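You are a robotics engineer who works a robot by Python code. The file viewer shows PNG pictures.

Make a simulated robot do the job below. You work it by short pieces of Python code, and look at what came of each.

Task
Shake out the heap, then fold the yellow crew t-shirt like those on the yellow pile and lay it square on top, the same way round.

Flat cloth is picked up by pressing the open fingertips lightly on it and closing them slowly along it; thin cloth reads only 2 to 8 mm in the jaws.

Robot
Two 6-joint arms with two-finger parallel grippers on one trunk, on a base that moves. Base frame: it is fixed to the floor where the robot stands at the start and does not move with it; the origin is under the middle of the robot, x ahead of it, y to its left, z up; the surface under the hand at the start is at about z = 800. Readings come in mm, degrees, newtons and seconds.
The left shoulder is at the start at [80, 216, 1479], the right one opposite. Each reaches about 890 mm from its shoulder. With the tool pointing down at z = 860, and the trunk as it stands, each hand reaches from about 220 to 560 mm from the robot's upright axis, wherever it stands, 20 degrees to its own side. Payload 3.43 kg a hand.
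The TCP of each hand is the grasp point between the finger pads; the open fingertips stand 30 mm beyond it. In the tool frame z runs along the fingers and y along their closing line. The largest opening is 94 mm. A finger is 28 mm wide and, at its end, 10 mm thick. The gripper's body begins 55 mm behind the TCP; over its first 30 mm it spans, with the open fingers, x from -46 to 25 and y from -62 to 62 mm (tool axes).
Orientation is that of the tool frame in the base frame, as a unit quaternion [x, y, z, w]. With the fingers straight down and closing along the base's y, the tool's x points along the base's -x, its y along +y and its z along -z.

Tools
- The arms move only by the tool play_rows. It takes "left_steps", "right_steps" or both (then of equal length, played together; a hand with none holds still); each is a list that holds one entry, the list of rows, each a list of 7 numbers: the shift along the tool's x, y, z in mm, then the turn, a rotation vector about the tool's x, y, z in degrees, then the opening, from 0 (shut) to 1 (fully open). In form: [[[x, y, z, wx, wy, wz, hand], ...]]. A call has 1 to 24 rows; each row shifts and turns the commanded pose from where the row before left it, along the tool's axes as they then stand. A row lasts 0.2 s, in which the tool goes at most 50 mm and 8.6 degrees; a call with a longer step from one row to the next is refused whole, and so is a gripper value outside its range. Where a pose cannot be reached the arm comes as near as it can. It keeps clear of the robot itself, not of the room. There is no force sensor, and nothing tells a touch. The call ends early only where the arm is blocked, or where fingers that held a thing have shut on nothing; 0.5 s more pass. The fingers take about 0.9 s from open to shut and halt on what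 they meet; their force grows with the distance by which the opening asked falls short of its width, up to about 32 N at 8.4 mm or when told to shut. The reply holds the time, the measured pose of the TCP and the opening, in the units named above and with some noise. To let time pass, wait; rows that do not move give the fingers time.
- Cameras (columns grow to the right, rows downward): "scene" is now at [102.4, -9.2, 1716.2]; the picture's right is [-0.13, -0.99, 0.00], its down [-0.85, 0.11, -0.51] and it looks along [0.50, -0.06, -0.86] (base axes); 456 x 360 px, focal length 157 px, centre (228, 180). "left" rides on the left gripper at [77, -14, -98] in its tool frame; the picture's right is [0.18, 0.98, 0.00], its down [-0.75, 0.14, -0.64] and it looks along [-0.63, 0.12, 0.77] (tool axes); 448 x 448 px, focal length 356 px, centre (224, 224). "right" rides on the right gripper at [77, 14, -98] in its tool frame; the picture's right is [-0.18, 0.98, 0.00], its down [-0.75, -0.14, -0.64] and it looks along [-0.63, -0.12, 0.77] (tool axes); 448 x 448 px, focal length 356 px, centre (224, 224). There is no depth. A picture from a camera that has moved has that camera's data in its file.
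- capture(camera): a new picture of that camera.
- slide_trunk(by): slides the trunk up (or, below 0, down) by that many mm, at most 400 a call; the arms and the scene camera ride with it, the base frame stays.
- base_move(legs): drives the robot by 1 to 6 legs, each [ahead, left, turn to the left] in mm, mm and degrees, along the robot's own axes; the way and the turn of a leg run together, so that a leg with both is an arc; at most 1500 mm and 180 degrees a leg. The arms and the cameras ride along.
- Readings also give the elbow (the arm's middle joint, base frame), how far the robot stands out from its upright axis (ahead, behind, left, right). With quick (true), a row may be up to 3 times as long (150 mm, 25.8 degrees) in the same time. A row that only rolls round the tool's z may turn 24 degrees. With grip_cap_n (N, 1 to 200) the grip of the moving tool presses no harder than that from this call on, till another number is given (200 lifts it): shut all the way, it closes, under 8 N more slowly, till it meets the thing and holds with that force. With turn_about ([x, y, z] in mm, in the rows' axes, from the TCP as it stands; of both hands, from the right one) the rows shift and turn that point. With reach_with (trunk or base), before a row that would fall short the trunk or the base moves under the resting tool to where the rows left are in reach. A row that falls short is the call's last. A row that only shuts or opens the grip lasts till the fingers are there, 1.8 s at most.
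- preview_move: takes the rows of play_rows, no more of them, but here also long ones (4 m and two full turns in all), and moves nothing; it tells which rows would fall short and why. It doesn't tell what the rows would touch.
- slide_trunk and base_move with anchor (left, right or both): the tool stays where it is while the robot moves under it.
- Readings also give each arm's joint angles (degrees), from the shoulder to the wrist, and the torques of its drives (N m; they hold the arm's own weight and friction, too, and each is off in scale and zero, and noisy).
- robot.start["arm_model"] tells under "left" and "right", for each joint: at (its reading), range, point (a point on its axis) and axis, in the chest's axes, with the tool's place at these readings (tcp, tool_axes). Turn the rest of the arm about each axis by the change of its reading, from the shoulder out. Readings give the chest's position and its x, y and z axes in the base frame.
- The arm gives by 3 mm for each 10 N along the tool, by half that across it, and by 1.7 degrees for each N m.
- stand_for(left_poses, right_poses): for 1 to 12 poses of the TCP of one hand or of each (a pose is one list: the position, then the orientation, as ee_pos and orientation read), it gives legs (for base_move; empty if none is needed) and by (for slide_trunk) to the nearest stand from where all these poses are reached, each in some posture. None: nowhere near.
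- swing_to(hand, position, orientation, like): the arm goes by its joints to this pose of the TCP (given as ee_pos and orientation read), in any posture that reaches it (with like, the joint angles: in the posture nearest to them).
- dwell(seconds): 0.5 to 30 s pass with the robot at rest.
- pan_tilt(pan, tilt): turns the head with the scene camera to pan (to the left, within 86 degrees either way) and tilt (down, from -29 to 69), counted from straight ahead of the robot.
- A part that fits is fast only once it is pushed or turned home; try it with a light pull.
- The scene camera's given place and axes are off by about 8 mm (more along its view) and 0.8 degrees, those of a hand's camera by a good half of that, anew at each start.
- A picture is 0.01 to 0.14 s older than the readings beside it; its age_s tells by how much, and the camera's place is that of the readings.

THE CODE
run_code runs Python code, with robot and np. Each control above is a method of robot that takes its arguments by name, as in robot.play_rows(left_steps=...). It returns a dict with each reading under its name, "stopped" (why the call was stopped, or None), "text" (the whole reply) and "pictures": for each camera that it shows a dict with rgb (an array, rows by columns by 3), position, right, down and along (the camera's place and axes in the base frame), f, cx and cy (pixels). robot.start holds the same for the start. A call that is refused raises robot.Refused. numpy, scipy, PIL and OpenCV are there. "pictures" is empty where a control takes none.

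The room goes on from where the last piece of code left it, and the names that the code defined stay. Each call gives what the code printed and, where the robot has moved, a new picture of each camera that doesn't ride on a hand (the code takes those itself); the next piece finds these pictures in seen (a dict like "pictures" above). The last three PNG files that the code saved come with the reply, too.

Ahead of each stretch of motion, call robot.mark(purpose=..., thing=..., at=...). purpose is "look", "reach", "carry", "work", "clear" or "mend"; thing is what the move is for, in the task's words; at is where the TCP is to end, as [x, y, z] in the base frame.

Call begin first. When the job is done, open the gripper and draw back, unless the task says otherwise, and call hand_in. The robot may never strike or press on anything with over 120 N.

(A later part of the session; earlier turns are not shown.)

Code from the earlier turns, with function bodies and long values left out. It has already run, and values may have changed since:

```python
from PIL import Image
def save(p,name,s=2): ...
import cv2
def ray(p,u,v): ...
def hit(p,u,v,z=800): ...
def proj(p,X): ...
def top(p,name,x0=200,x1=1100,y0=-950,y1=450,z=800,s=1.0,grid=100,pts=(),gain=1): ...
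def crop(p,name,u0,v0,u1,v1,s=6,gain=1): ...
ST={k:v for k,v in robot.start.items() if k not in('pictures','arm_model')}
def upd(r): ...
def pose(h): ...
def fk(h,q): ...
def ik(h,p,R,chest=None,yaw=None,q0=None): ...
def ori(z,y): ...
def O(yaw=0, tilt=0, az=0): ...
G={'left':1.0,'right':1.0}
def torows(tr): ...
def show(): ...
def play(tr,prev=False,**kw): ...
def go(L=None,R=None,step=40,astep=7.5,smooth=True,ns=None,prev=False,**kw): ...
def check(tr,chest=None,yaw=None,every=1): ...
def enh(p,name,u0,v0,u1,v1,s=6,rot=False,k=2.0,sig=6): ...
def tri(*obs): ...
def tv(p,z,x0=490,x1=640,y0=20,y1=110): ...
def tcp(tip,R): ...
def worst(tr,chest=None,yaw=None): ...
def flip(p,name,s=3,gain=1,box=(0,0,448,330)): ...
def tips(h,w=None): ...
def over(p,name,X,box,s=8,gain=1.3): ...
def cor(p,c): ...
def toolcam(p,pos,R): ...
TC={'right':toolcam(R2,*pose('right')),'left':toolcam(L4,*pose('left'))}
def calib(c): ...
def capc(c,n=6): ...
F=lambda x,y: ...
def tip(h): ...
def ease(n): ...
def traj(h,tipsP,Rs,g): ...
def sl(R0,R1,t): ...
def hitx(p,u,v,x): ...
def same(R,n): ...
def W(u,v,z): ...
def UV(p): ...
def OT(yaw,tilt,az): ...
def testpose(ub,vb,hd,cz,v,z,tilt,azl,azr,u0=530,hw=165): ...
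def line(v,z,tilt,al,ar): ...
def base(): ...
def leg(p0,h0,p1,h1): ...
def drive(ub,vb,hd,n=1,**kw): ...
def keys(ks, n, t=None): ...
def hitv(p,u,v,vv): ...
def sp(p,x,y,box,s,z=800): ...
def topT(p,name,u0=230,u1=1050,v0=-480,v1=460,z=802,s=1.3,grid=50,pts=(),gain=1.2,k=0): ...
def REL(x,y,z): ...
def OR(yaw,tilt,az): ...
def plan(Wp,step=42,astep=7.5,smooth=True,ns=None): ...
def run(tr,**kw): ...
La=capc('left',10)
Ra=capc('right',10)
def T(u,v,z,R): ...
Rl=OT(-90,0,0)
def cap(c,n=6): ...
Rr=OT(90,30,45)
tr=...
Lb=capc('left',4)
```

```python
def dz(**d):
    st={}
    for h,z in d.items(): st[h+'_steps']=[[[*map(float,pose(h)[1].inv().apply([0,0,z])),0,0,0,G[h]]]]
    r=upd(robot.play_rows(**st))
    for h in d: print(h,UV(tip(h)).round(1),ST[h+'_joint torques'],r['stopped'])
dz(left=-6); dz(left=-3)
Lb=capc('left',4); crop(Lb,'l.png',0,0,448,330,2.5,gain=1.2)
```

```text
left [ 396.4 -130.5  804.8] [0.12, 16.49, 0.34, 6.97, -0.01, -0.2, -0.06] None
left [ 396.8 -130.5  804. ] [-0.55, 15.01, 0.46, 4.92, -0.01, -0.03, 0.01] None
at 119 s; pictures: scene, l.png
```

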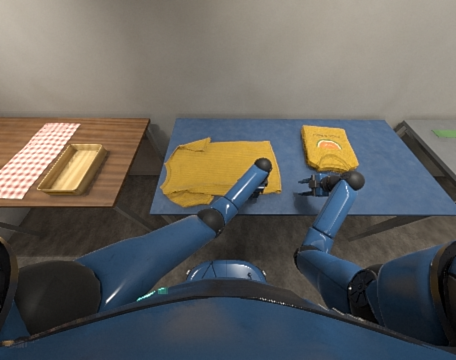

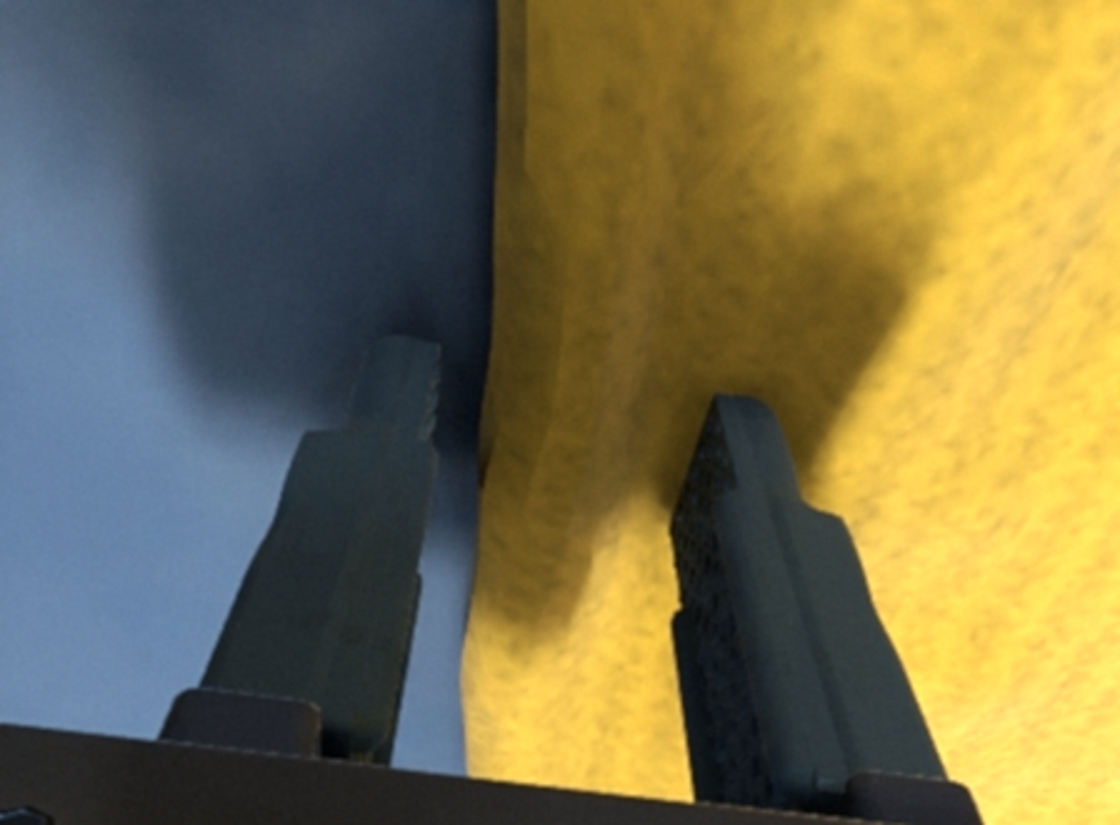

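```python
robot.mark(purpose='work',thing='folded-under near edge of the yellow t-shirt',at=T(430,-130,905,Rl).tolist())
go(L=[(None,None,0.0),(None,None,0.0)],ns=[5,1]); print(ST['left_gripper_width'])
Rl2=OT(-90,8,0)
run(plan({'left':[(T(402,-130,850,Rl),Rl,0),(T(435,-130,905,Rl2),Rl2,0)]},step=25)); show()
Rb=capc('right',4); flip(Rb,'r.png',3,1.2); Se=capc('scene',4); topT(Se,'t.png',k=2);
```

```text
8.7
left 5 rows; max err 0 at 3 qmin [ -40.   37.   57.   -5. -103.  -52.] qmax [-39.  40.  69.   0. -94. -50.] max dq 4.0 low elbow [ 143.   88. 1054.] last q [ -39.   40.   69.   -5. -103.  -52.]
left off by [ 0.4  1.  -3.5] time: 127.1
left_ee_pos: [440.9, -91.0, 931.2]
left_orientation: [0.673, 0.736, 0.048, 0.046]
left_gripper_width: 3.7
left_joint angles: [-39.2, 39.8, 0.0, 69.3, -4.8, -103.1, -52.0]
left_joint torques: [0.41, 18.29, 0.31, 8.33, -0.16, 0.18, -0.02]
left_elbow: [156.0, 83.0, 1066.0]
right_ee_pos: [40
left [440.9 -91.  931.2] z [ 0.13  0.01 -0.99] y [0.99 0.09 0.13] w 3.7 q [-39.2, 39.8, 0.0, 69.3, -4.8, -103.1, -52.0] elb [156.0, 83.0, 1066.0]
right [ 403.6 -321.2  905.8] z [ 0.32  0.38 -0.86] y [-0.93 -0.01 -0.36] w 48.5 q [34.1, 11.9, 0.0, 104.8, 31.2, -107.7, -112.1] elb [75.0, -254.0, 973.0]
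t 127.1 base [-117.2, 6.5, 5.0] chest [-120.3, 7.9, 1320.0] out [590.0, 400.0, 350.0, 510.0]
at 128 s; pictures: scene, r.png, t.png
```

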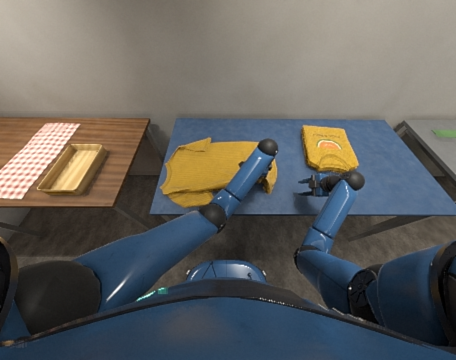

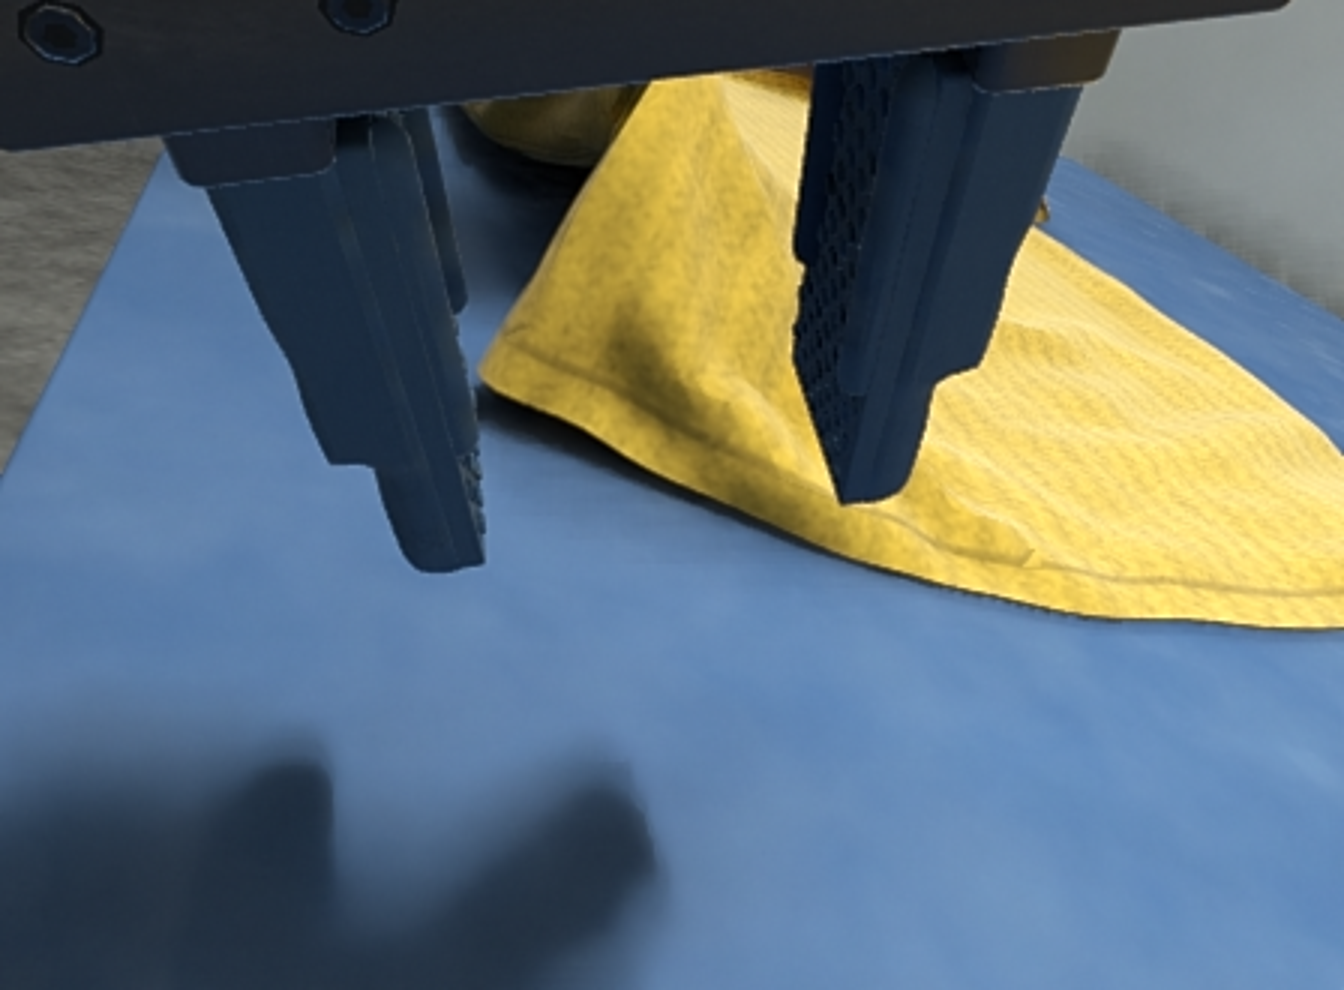

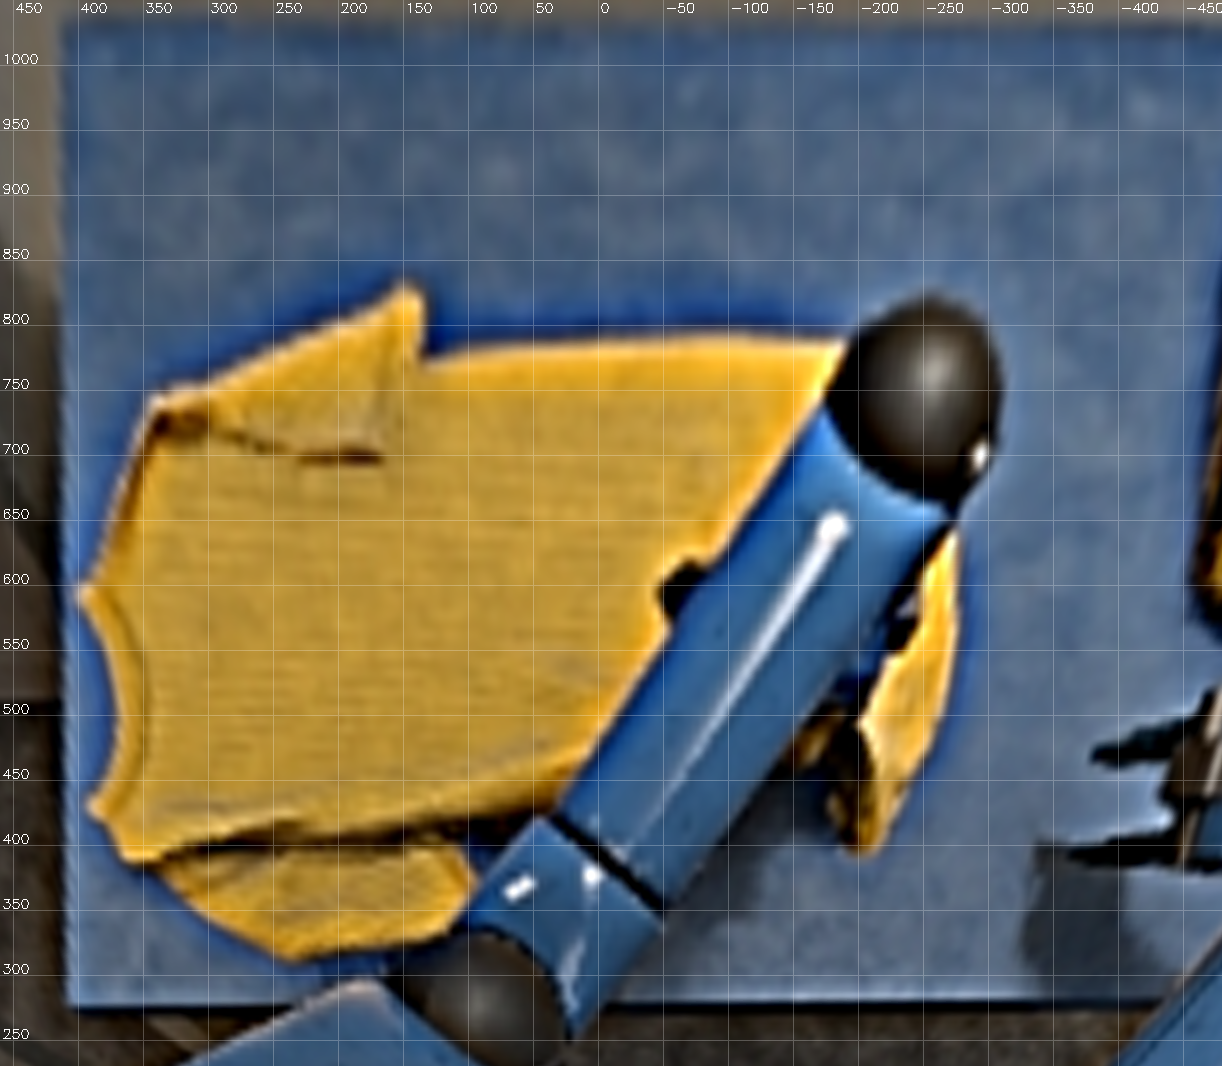

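```python
Rl3=OT(-90,22,-10); Rr=OT(55,35,35)
tr=plan({'left':[(T(520,-135,955,Rl3),Rl3,0)],'right':[(T(345,-295,870,Rr),Rr,.5)]},step=25)
robot.mark(purpose='work',thing='folded-under near edge of the yellow t-shirt',at=T(520,-135,955,Rl3).tolist())
run(tr); show()
Rb=capc('right',2); flip(Rb,'r.png',3,1.2); Se=capc('scene',4); crop(Se,'s.png',150,120,330,240,7,gain=1.3)
```

```text
left 5 rows; max err 0 at 5 qmin [ -39.   40.   67.  -10. -103.  -55.] qmax [-37.  45.  69.  -5. -92. -52.] max dq 3.0 low elbow [ 156.   83. 1066.] last q [-37.  45.  67. -10. -92. -55.]
right 5 rows; max err 0 at 4 qmin [  33.   -2.  105.   31. -108. -112.] qmax [ 34.  12. 118.  33. -99. -77.] max dq 7.0 low elbow [  -1. -211.  957.] last q [ 33.  -2. 118.  33. -99. -77.]
left [518.6 -88.7 983.7] z [ 0.37 -0.03 -0.93] y [0.93 0.09 0.37] w 3.7 q [-36.9, 45.0, 0.0, 66.8, -9.9, -92.1, -55.4] elb [180.0, 80.0, 1090.0]
right [ 356.3 -274.4  894.8] z [ 0.44  0.37 -0.82] y [-0.82  0.54 -0.19] w 48.5 q [32.6, -2.2, 0.0, 118.1, 32.8, -99.2, -77.0] elb [-2.0, -211.0, 957.0]
t 129.5 base [-117.3, 6.5, 5.0] chest [-120.6, 8.0, 1320.1] out [650.0, 400.0, 350.0, 450.0]
at 130 s; pictures: scene, r.png, s.png
```

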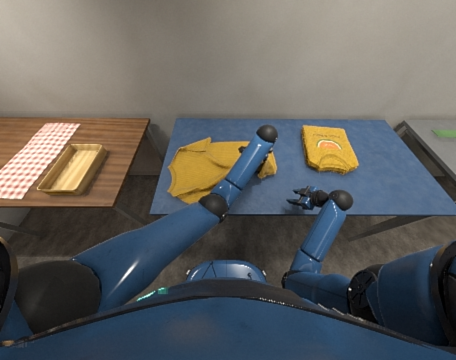

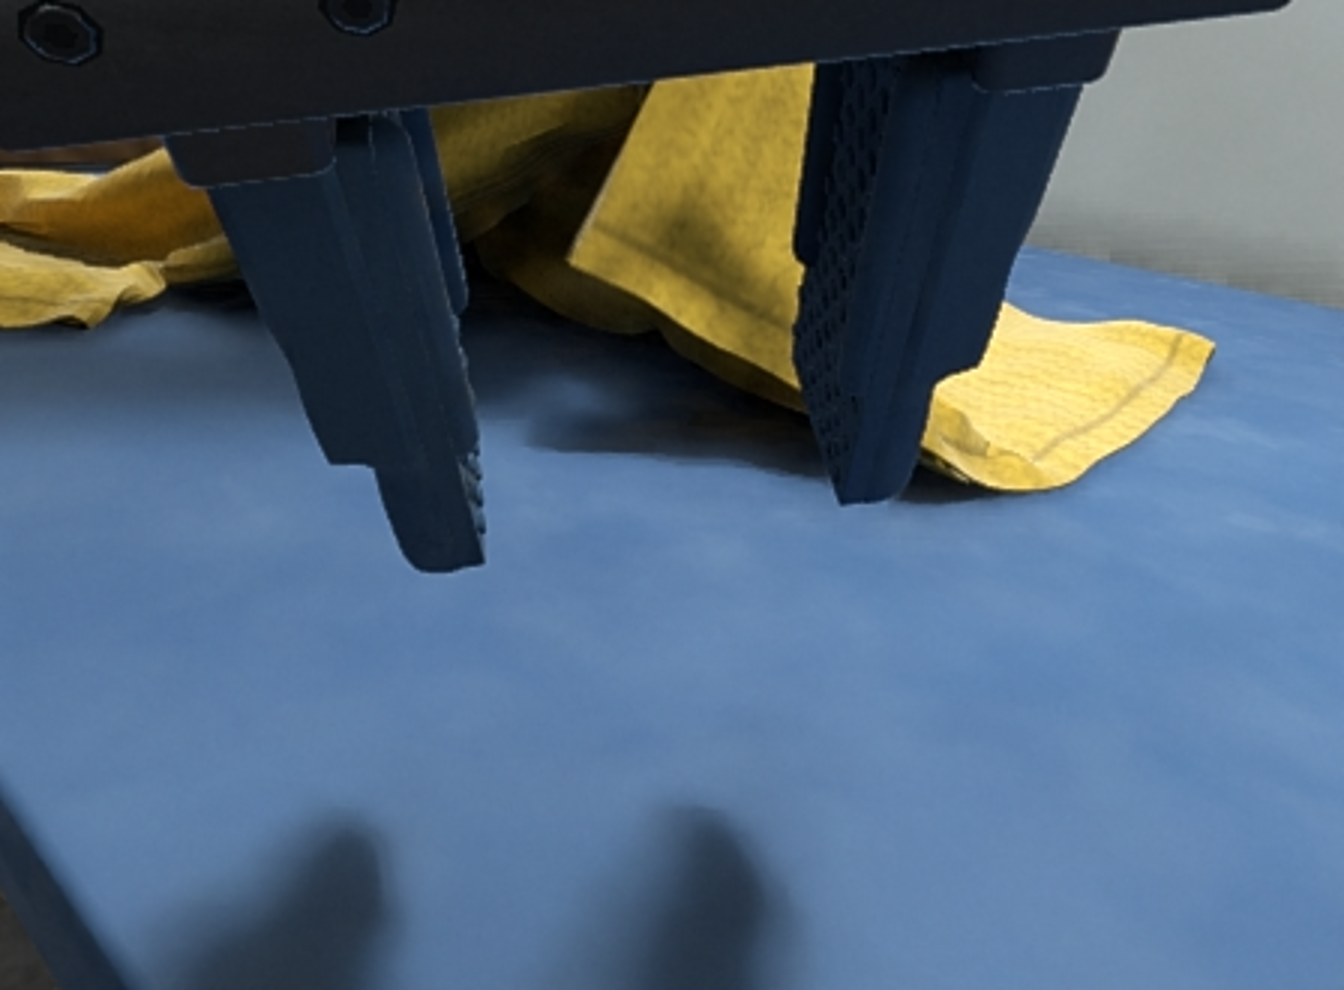

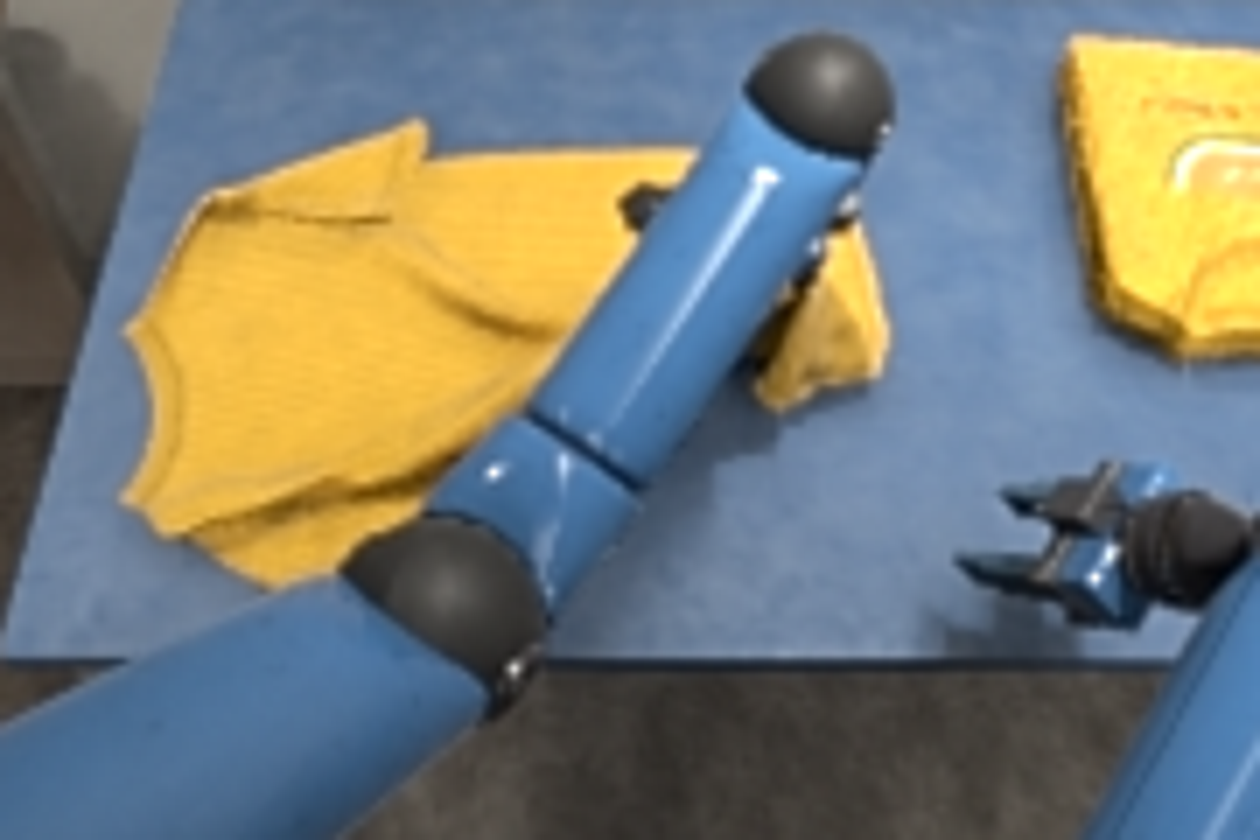

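```python
Rb=capc('right',12)
def gam(p,name,box,s=6,g=0.55,rot=True,k=1.5):
    a=255*(p['rgb']/255.)**g; a=a.astype(np.float32); b=cv2.GaussianBlur(a,(0,0),4); a=np.clip(b+k*(a-b),0,255)
    im=Image.fromarray(a.astype(np.uint8)).crop(box); im=im.resize((int(im.width*s),int(im.height*s)),Image.BICUBIC)
    (im.rotate(180) if rot else im).save(name)
gam(Rb,'r.png',(165,170,315,315),8,k=2.2)
Lb=capc('left',8); gam(Lb,'l.png',(0,0,448,330),2.5)
print(UV(tri((Rb,*F(570,262)),(Se,150+775/7,120+410/7))[0]),tri((Rb,*F(570,262)),(Se,150+775/7,120+410/7))[1])
```

```text
[ 455.87495131 -156.72851932  857.8       ] [0.1, 0.1]
at 130 s; pictures: r.png, l.png
```

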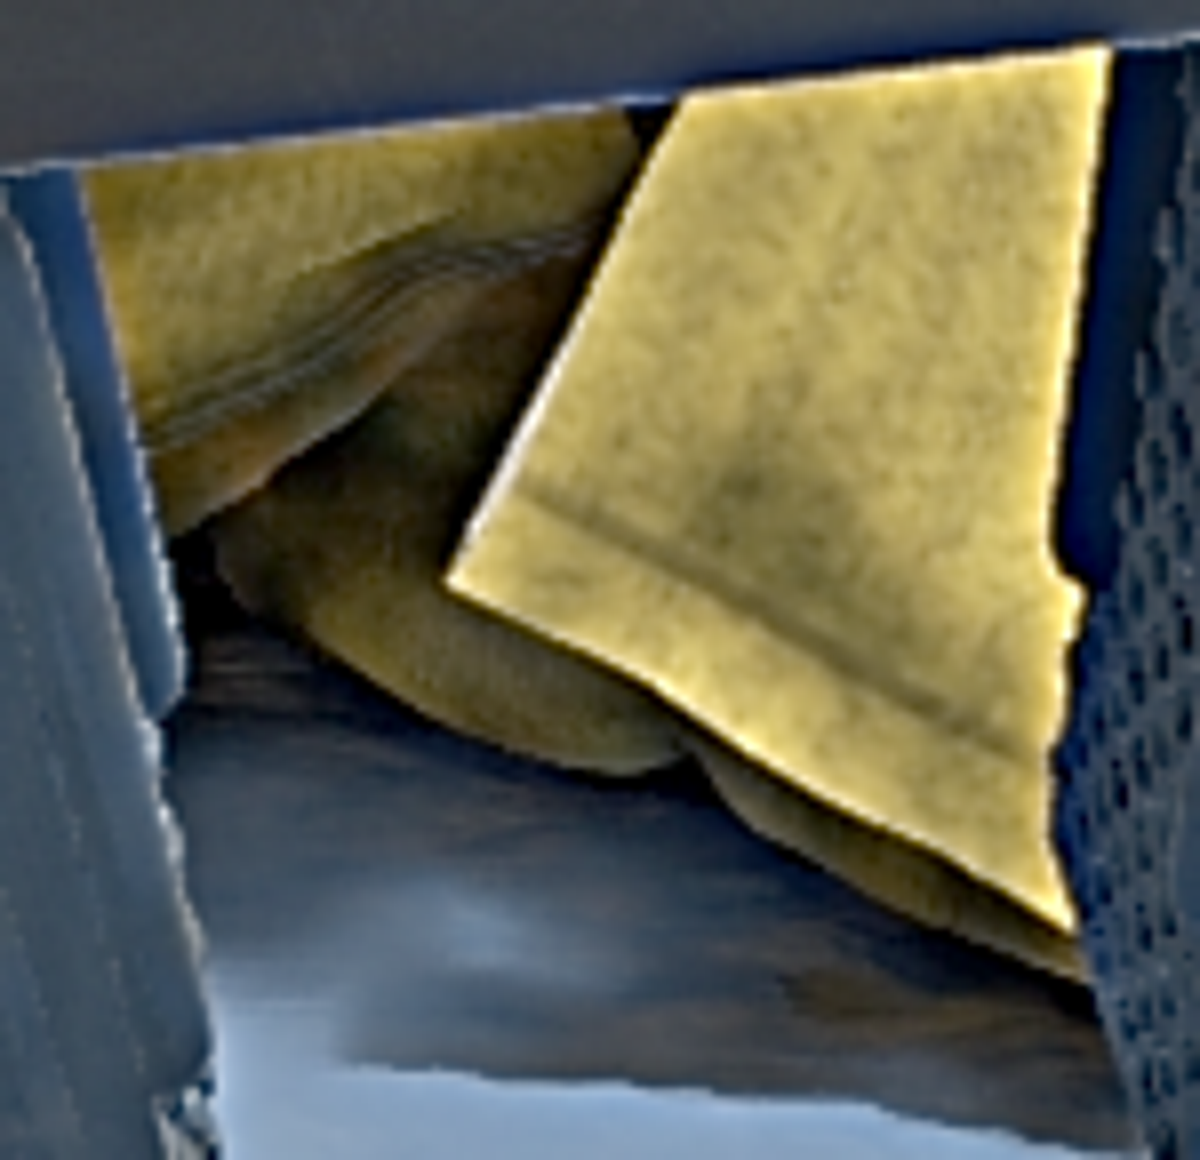

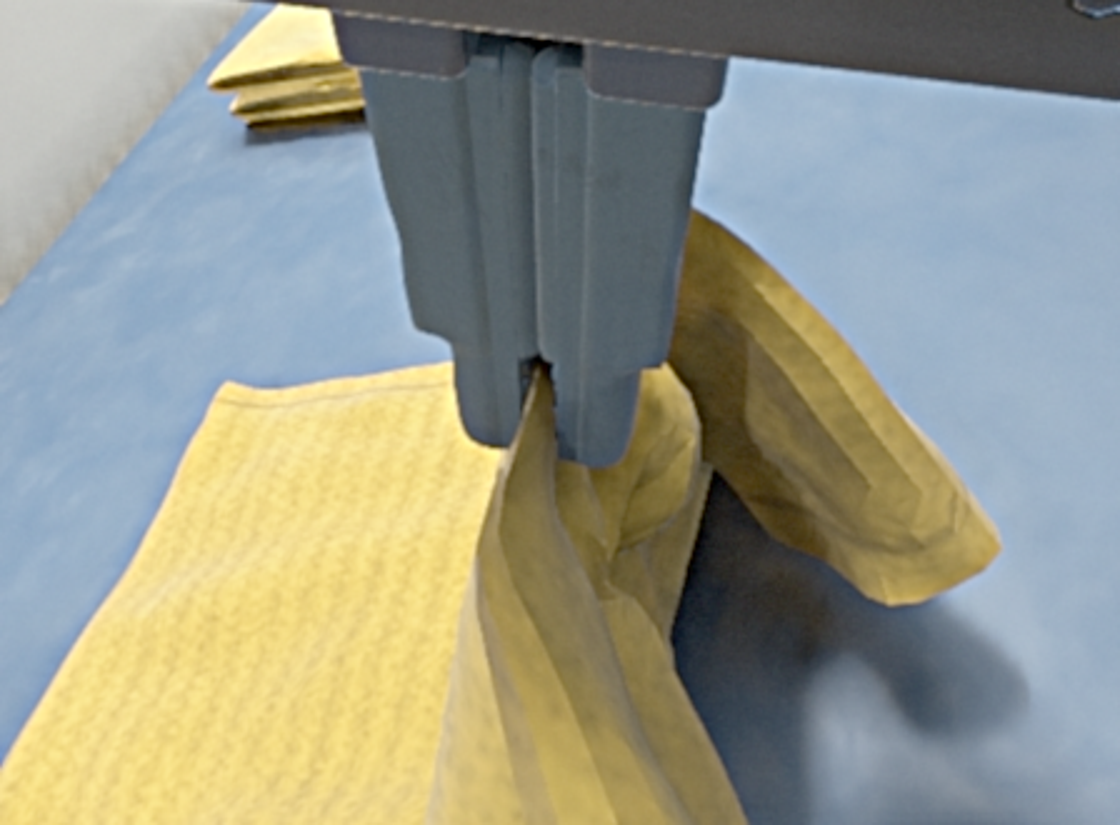

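```python
Lb=capc('left',16); gam(Lb,'l.png',(35,70,190,255),7,g=0.6,k=3)
F2=lambda x,y:(448-x/2.5,330-y/2.5)
print('tip',UV(tri((Rb,*F(570,262)),(Lb,*F2(1000,545)))[0]),tri((Rb,*F(570,262)),(Lb,*F2(1000,545)))[1])
for uv in [(870,602),(895,605),(780,540),(715,470)]:
    d=UV(ray(Lb,*F2(*uv))); o=UV(Lb['position']); print(uv,[(o+d*(vv-o[1])/d[1]).round(0) for vv in(-130,-140,-150,-160)])
```

```text
tip [ 452.75441433 -160.27002309  858.9       ] [0.3, 0.3]
(870, 602) [array([ 478., -130.,  893.]), array([ 480., -140.,  872.]), array([ 482., -150.,  852.]), array([ 484., -160.,  831.])]
(895, 605) [array([ 474., -130.,  892.]), array([ 475., -140.,  871.]), array([ 476., -150.,  851.]), array([ 478., -160.,  830.])]
(780, 540) [array([ 490., -130.,  915.]), array([ 494., -140.,  898.]), array([ 497., -150.,  880.]), array([ 501., -160.,  862.])]
(715, 470) [array([ 496., -130.,  937.]), array([ 501., -140.,  922.]), array([ 505., -150.,  907.]), array([ 509., -160.,  892.])]
at 130 s; pictures: l.png
```

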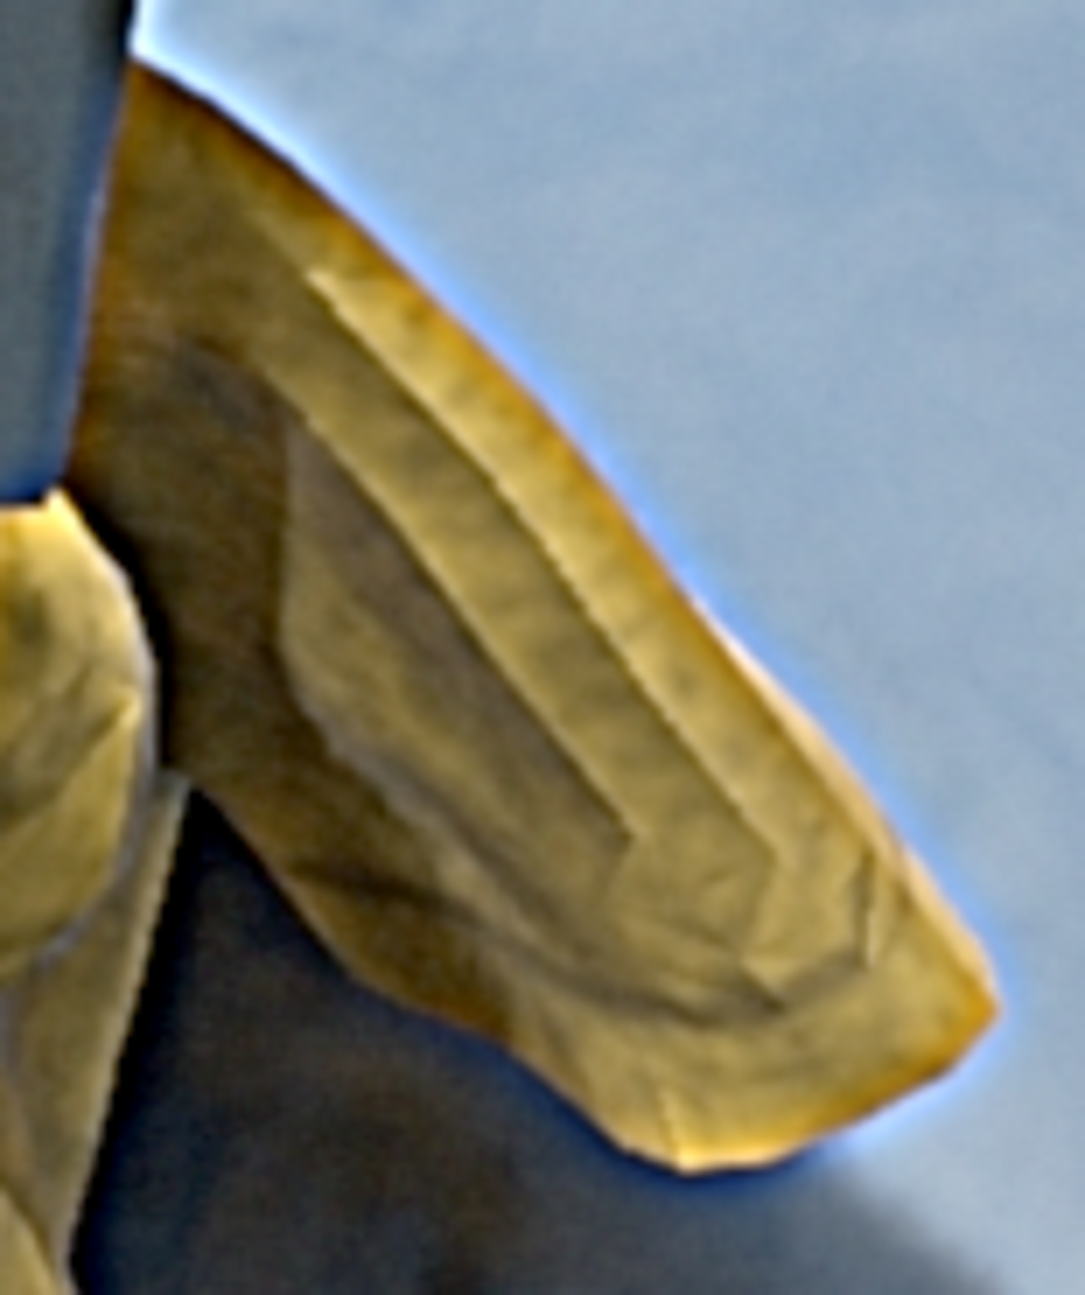

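```python
Rr=OT(14,53,14); zt=UV(Rr.as_matrix()[:,2]); print(zt)
ridge=np.array([463,-156,872.]); tg=ridge+19*zt
tr=plan({'right':[(T(*(tg-75*zt),Rr),Rr,.62),(T(*tg,Rr),Rr,.6)]},step=[40,25])
robot.mark(purpose='reach',thing='hem of the yellow t-shirt',at=T(*tg,Rr).tolist())
run(tr); show()
Rb=capc('right',2); flip(Rb,'r.png',2.5,1.2); Lb=capc('left',2); flip(Lb,'l.png',2.5,1.2)
```

```text
[ 0.77491262  0.19320742 -0.60181502]
right 9 rows; max err 0 at 6 qmin [  0. -11. 108.  14. -99. -77.] qmax [ 33.  -2. 126.  33. -54. -16.] max dq 10.0 low elbow [ -18. -202.  956.] last q [  0.  -3. 108.  14. -54. -17.]
left [518.5 -88.8 982.5] z [ 0.37 -0.03 -0.93] y [0.92 0.09 0.37] w 3.7 q [-36.9, 44.8, 0.0, 67.0, -10.0, -92.0, -55.3] elb [179.0, 81.0, 1089.0]
right [ 466.3 -118.6  877.7] z [ 0.75  0.26 -0.61] y [-0.33  0.94 -0.01] w 56.4 q [0.1, -2.8, 0.0, 107.8, 14.0, -54.1, -17.5] elb [-3.0, -198.0, 956.0]
t 132.6 base [-117.2, 6.5, 5.0] chest [-119.9, 7.9, 1320.1] out [650.0, 400.0, 350.0, 340.0]
at 133 s; pictures: scene, r.png, l.png
```

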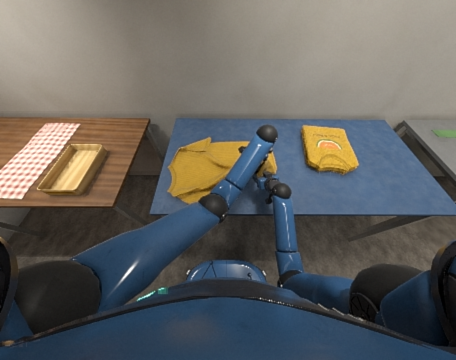

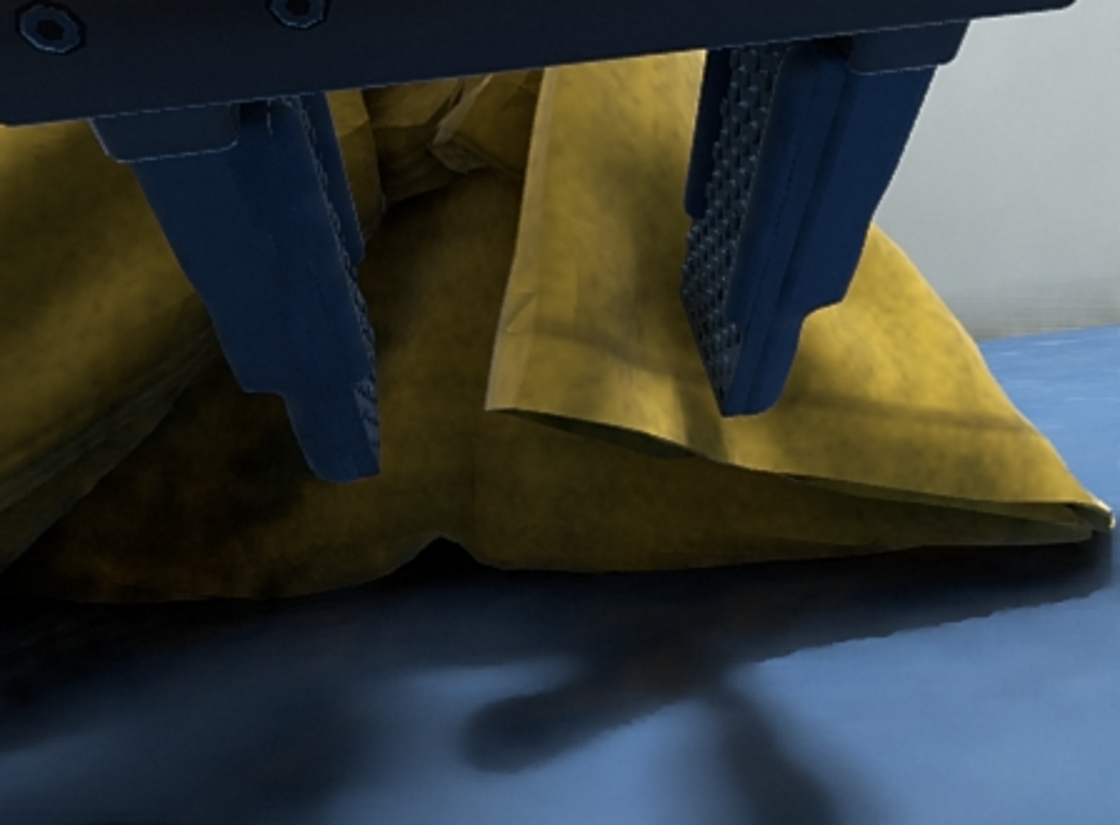

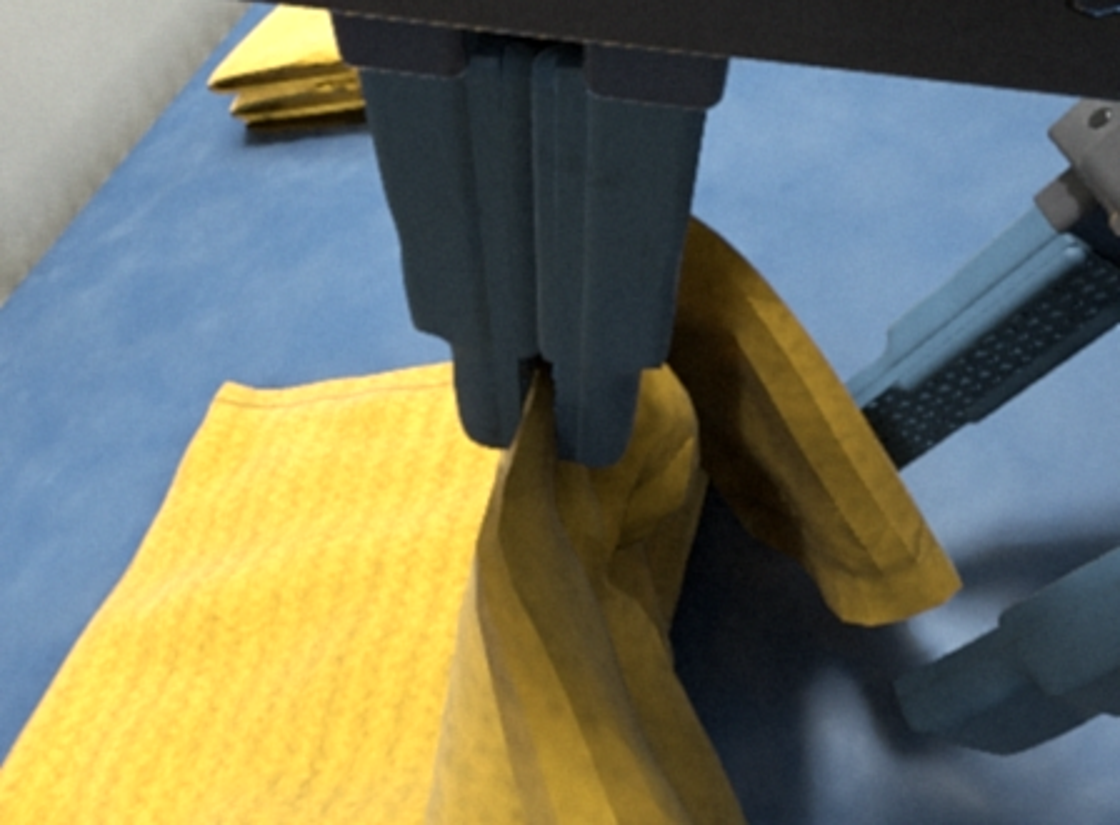

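```python
robot.mark(purpose='work',thing='hem of the yellow t-shirt',at=pose('right')[0].tolist())
p,R=pose('right')
go(R=[(p+R.apply([0,0,6]),None,0.0),(None,None,0.0)],ns=[4,1]); show()
Rb=capc('right',2); flip(Rb,'r.png',2.5,1.2); Lb=capc('left',2); flip(Lb,'l.png',2.5,1.2)
```

```text
left [518.2 -88.8 982.8] z [ 0.38 -0.03 -0.93] y [0.92 0.09 0.37] w 3.7 q [-36.9, 44.8, 0.0, 67.0, -10.1, -92.0, -55.3] elb [179.0, 81.0, 1089.0]
right [ 470.2 -117.   874. ] z [ 0.75  0.27 -0.61] y [-0.33  0.94  0.  ] w 4.6 q [0.1, -2.2, 0.0, 106.4, 14.4, -53.3, -17.6] elb [-0.0, -198.0, 957.0]
t 139.0 base [-117.2, 6.5, 5.0] chest [-120.4, 8.0, 1320.1] out [650.0, 400.0, 350.0, 340.0]
at 139 s; pictures: scene, r.png, l.png
```

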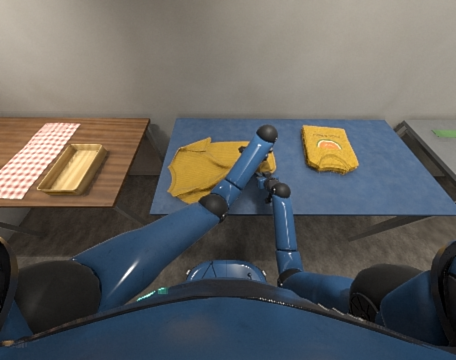

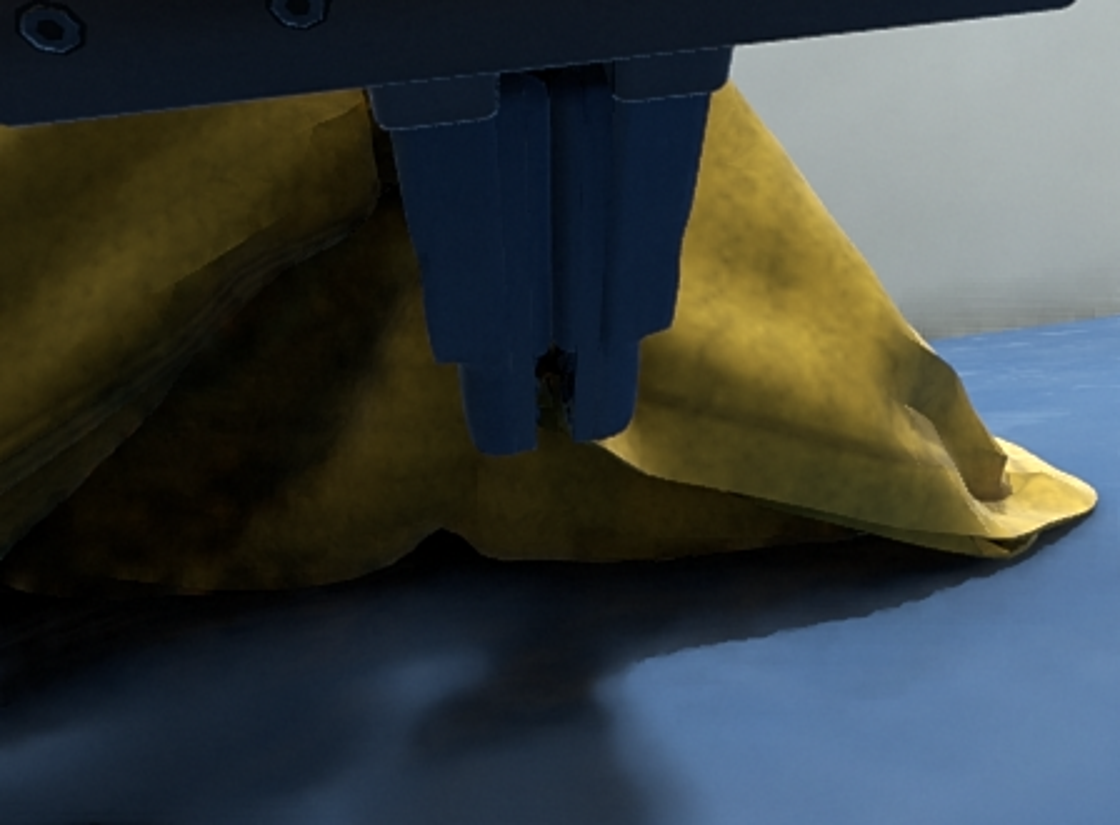

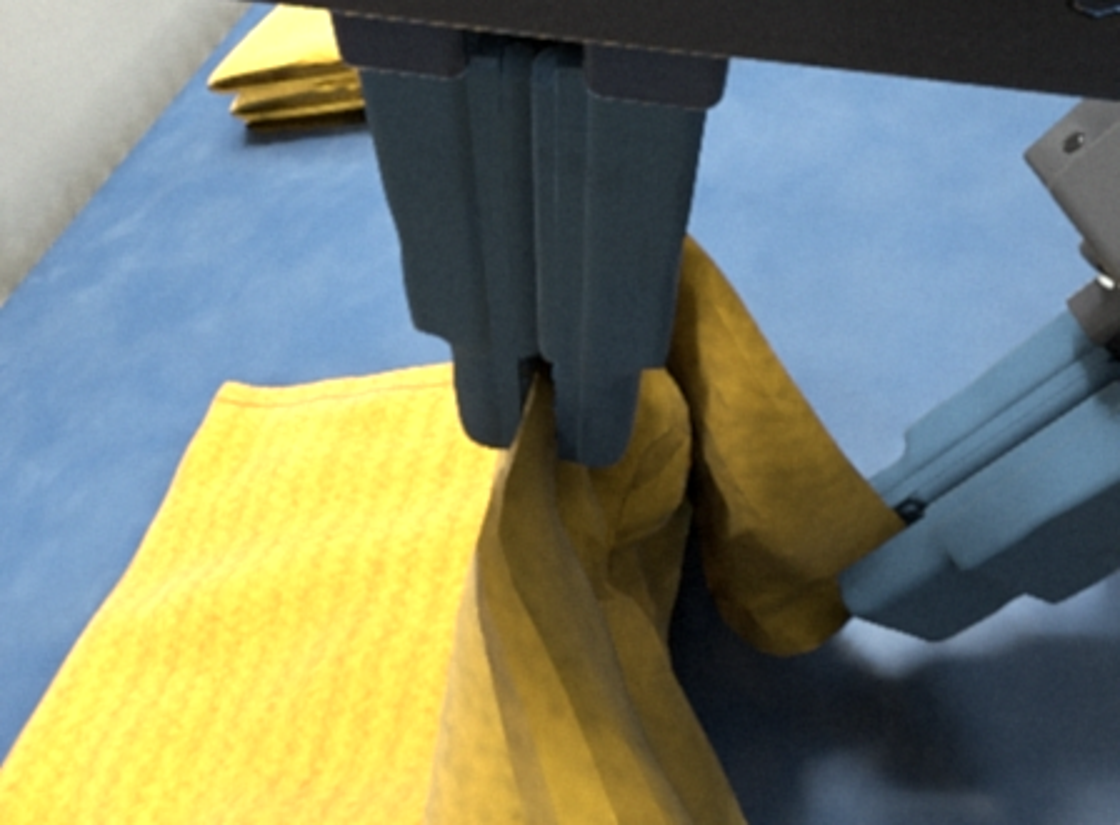

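```python
Rl4=OT(-90,14,-40); Rr=OT(80,28,40); Rm=OT(45,42,25)
tr=plan({'left':[(T(485,-140,935,OT(-90,18,-25)),OT(-90,18,-25),0),(T(432,-150,900,Rl4),Rl4,0)],'right':[(T(460,-215,870,Rm),Rm,0),(T(436,-255,895,Rr),Rr,0)]},step=25)
print(np.linalg.norm((tr['left'][0]+tr['left'][1].apply([0,0,30]))-(tr['right'][0]+tr['right'][1].apply([0,0,30])),axis=1).round(0))
robot.mark(purpose='work',thing='folded-under near edge of the yellow t-shirt',at=tr['right'][0][-1].tolist())
run(tr); show()
Rb=capc('right',2); flip(Rb,'r.png',2.5,1.3); Lb=capc('left',2); flip(Lb,'l.png',2.5,1.3); Se=capc('scene',4); crop(Se,'s.png',150,120,330,240,7,gain=1.3)
```

```text
[108. 104. 103. 103. 102. 102. 102. 103. 104. 105.]
left 9 rows; max err 0 at 8 qmin [-39.  36.  67. -10. -97. -55.] qmax [-37.  45.  75.   0. -92. -51.] max dq 2.0 low elbow [ 140.   94. 1048.] last q [-39.  36.  75.   0. -97. -51.]
right 9 rows; max err 0 at 4 qmin [   0.   -2.  106.   15. -103.  -89.] qmax [ 18.  13. 108.  26. -53. -18.] max dq 12.0 low elbow [   1. -198.  957.] last q [  18.   13.  107.   24. -103.  -89.]
left [ 437.6 -108.3  929.7] z [ 0.19 -0.14 -0.97] y [0.98 0.1  0.18] w 3.7 q [-39.1, 35.9, 0.0, 75.4, 0.3, -97.4, -50.9] elb [141.0, 94.0, 1048.0]
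right [ 446.5 -225.4  921.7] z [ 0.33  0.32 -0.89] y [-0.94  0.14 -0.3 ] w 4.6 q [17.9, 12.9, 0.0, 107.3, 23.6, -103.1, -88.7] elb [92.0, -226.0, 975.0]
t 141.2 base [-117.2, 6.5, 5.0] chest [-120.2, 7.9, 1320.1] out [580.0, 400.0, 350.0, 410.0]
at 142 s; pictures: scene, r.png, l.png, s.png
```

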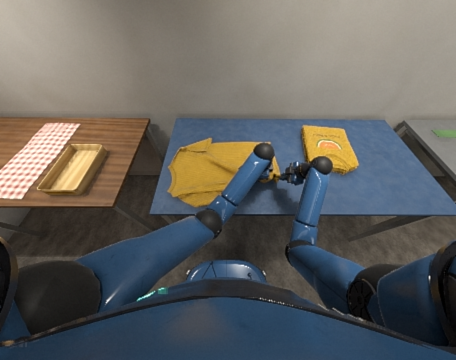

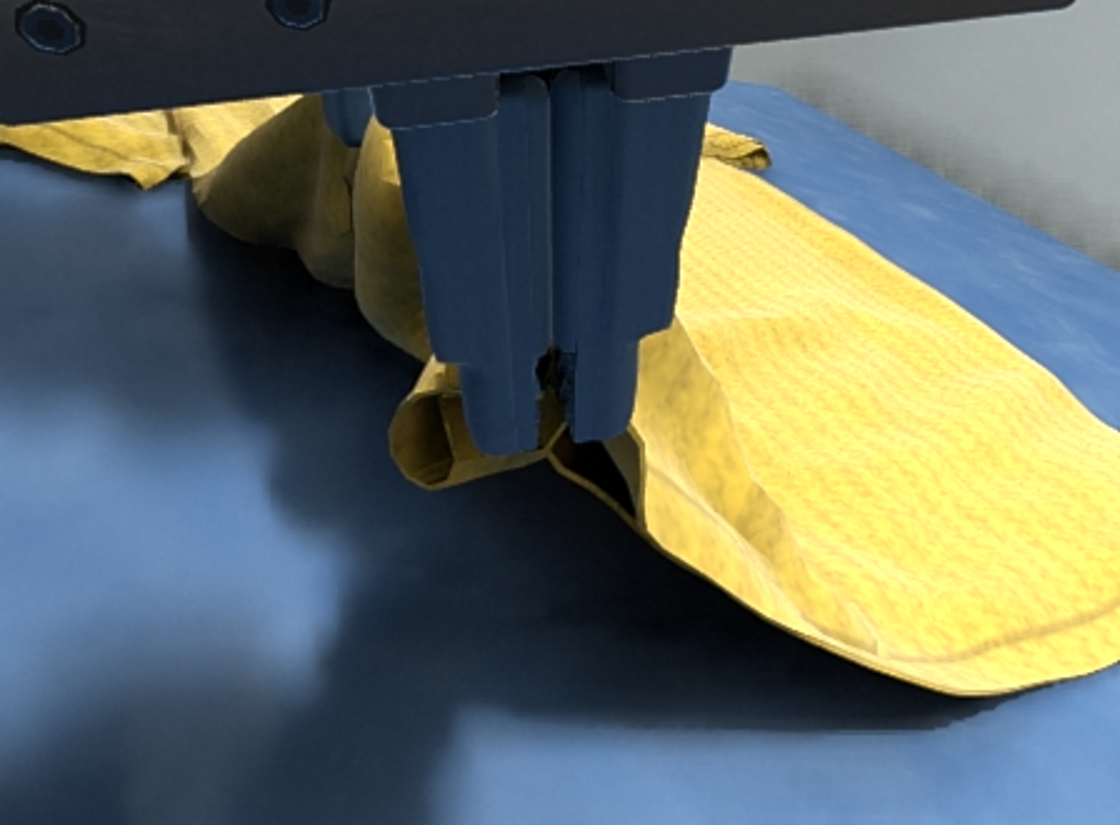

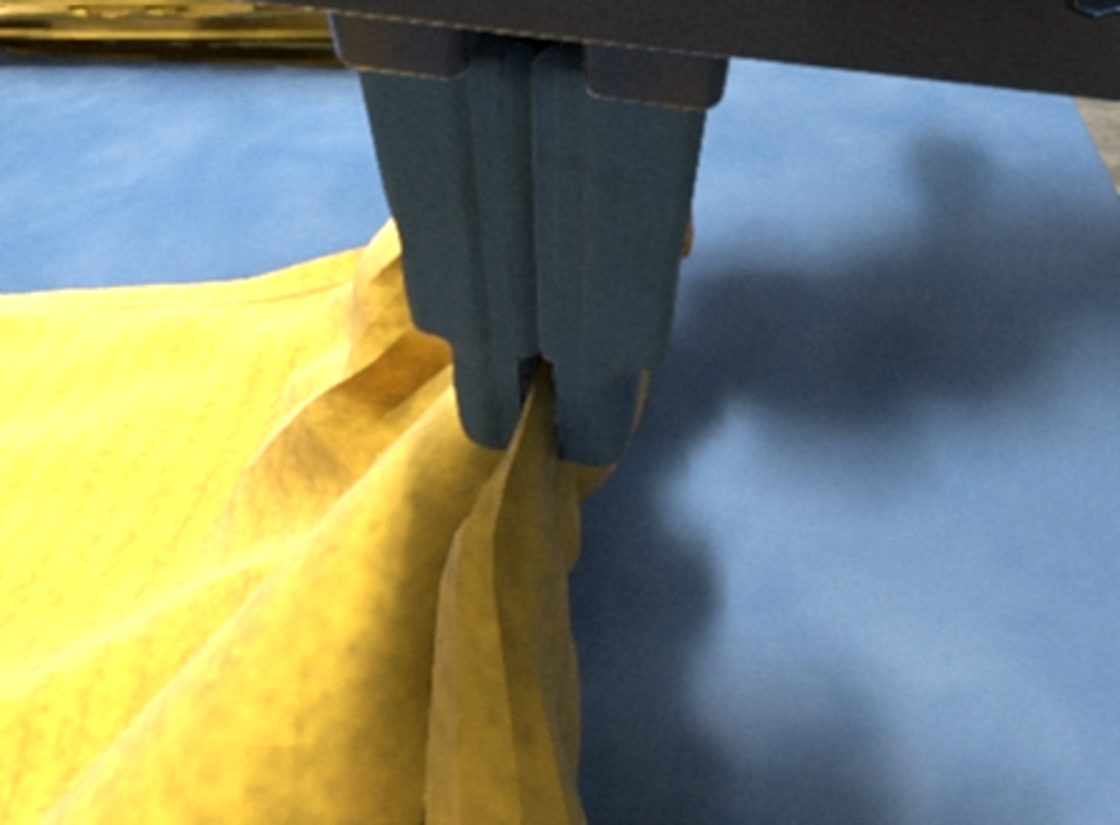

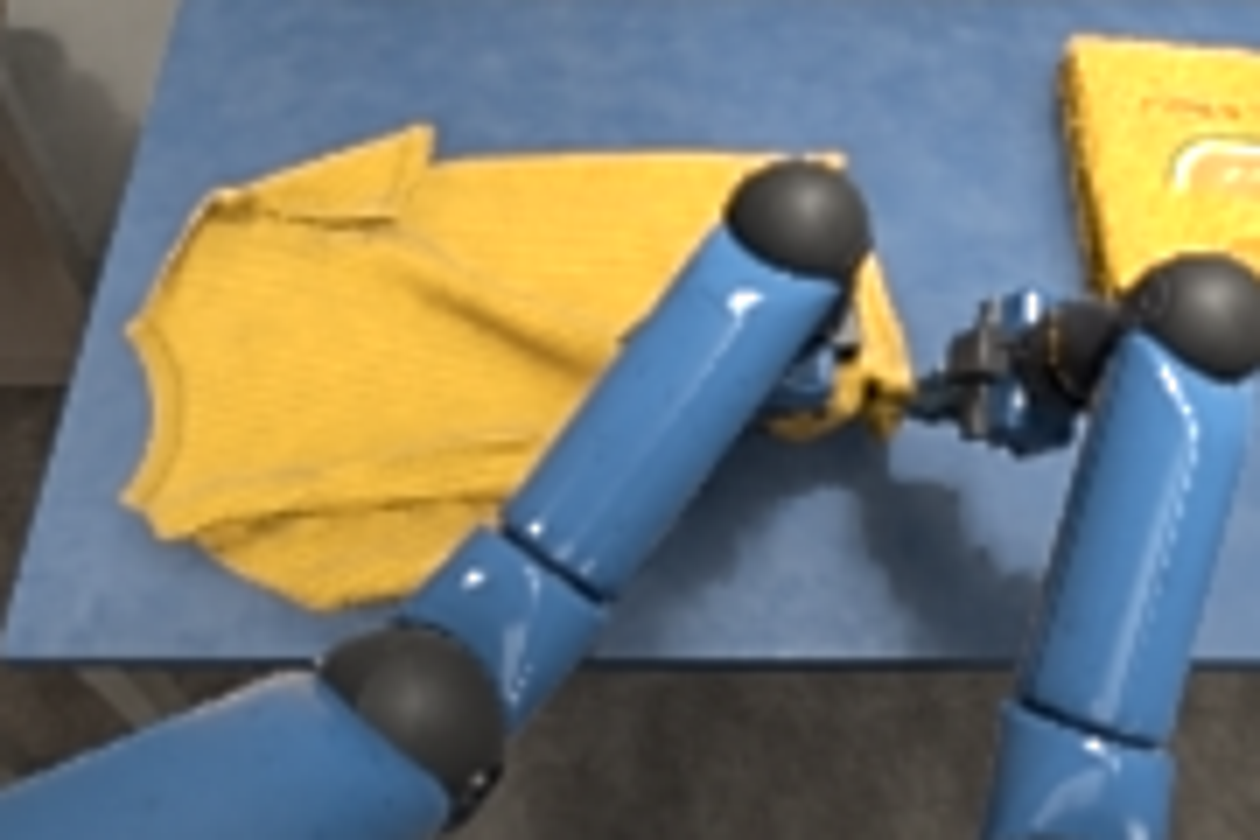

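```python
Rb=capc('right',16); gam(Rb,'r.png',(160,95,305,200),9,g=0.7,k=2.2)
gam(Rb,'r2.png',(0,30,240,300),4.5,g=1.2,k=3)
```

```text
at 142 s; pictures: r.png, r2.png
```

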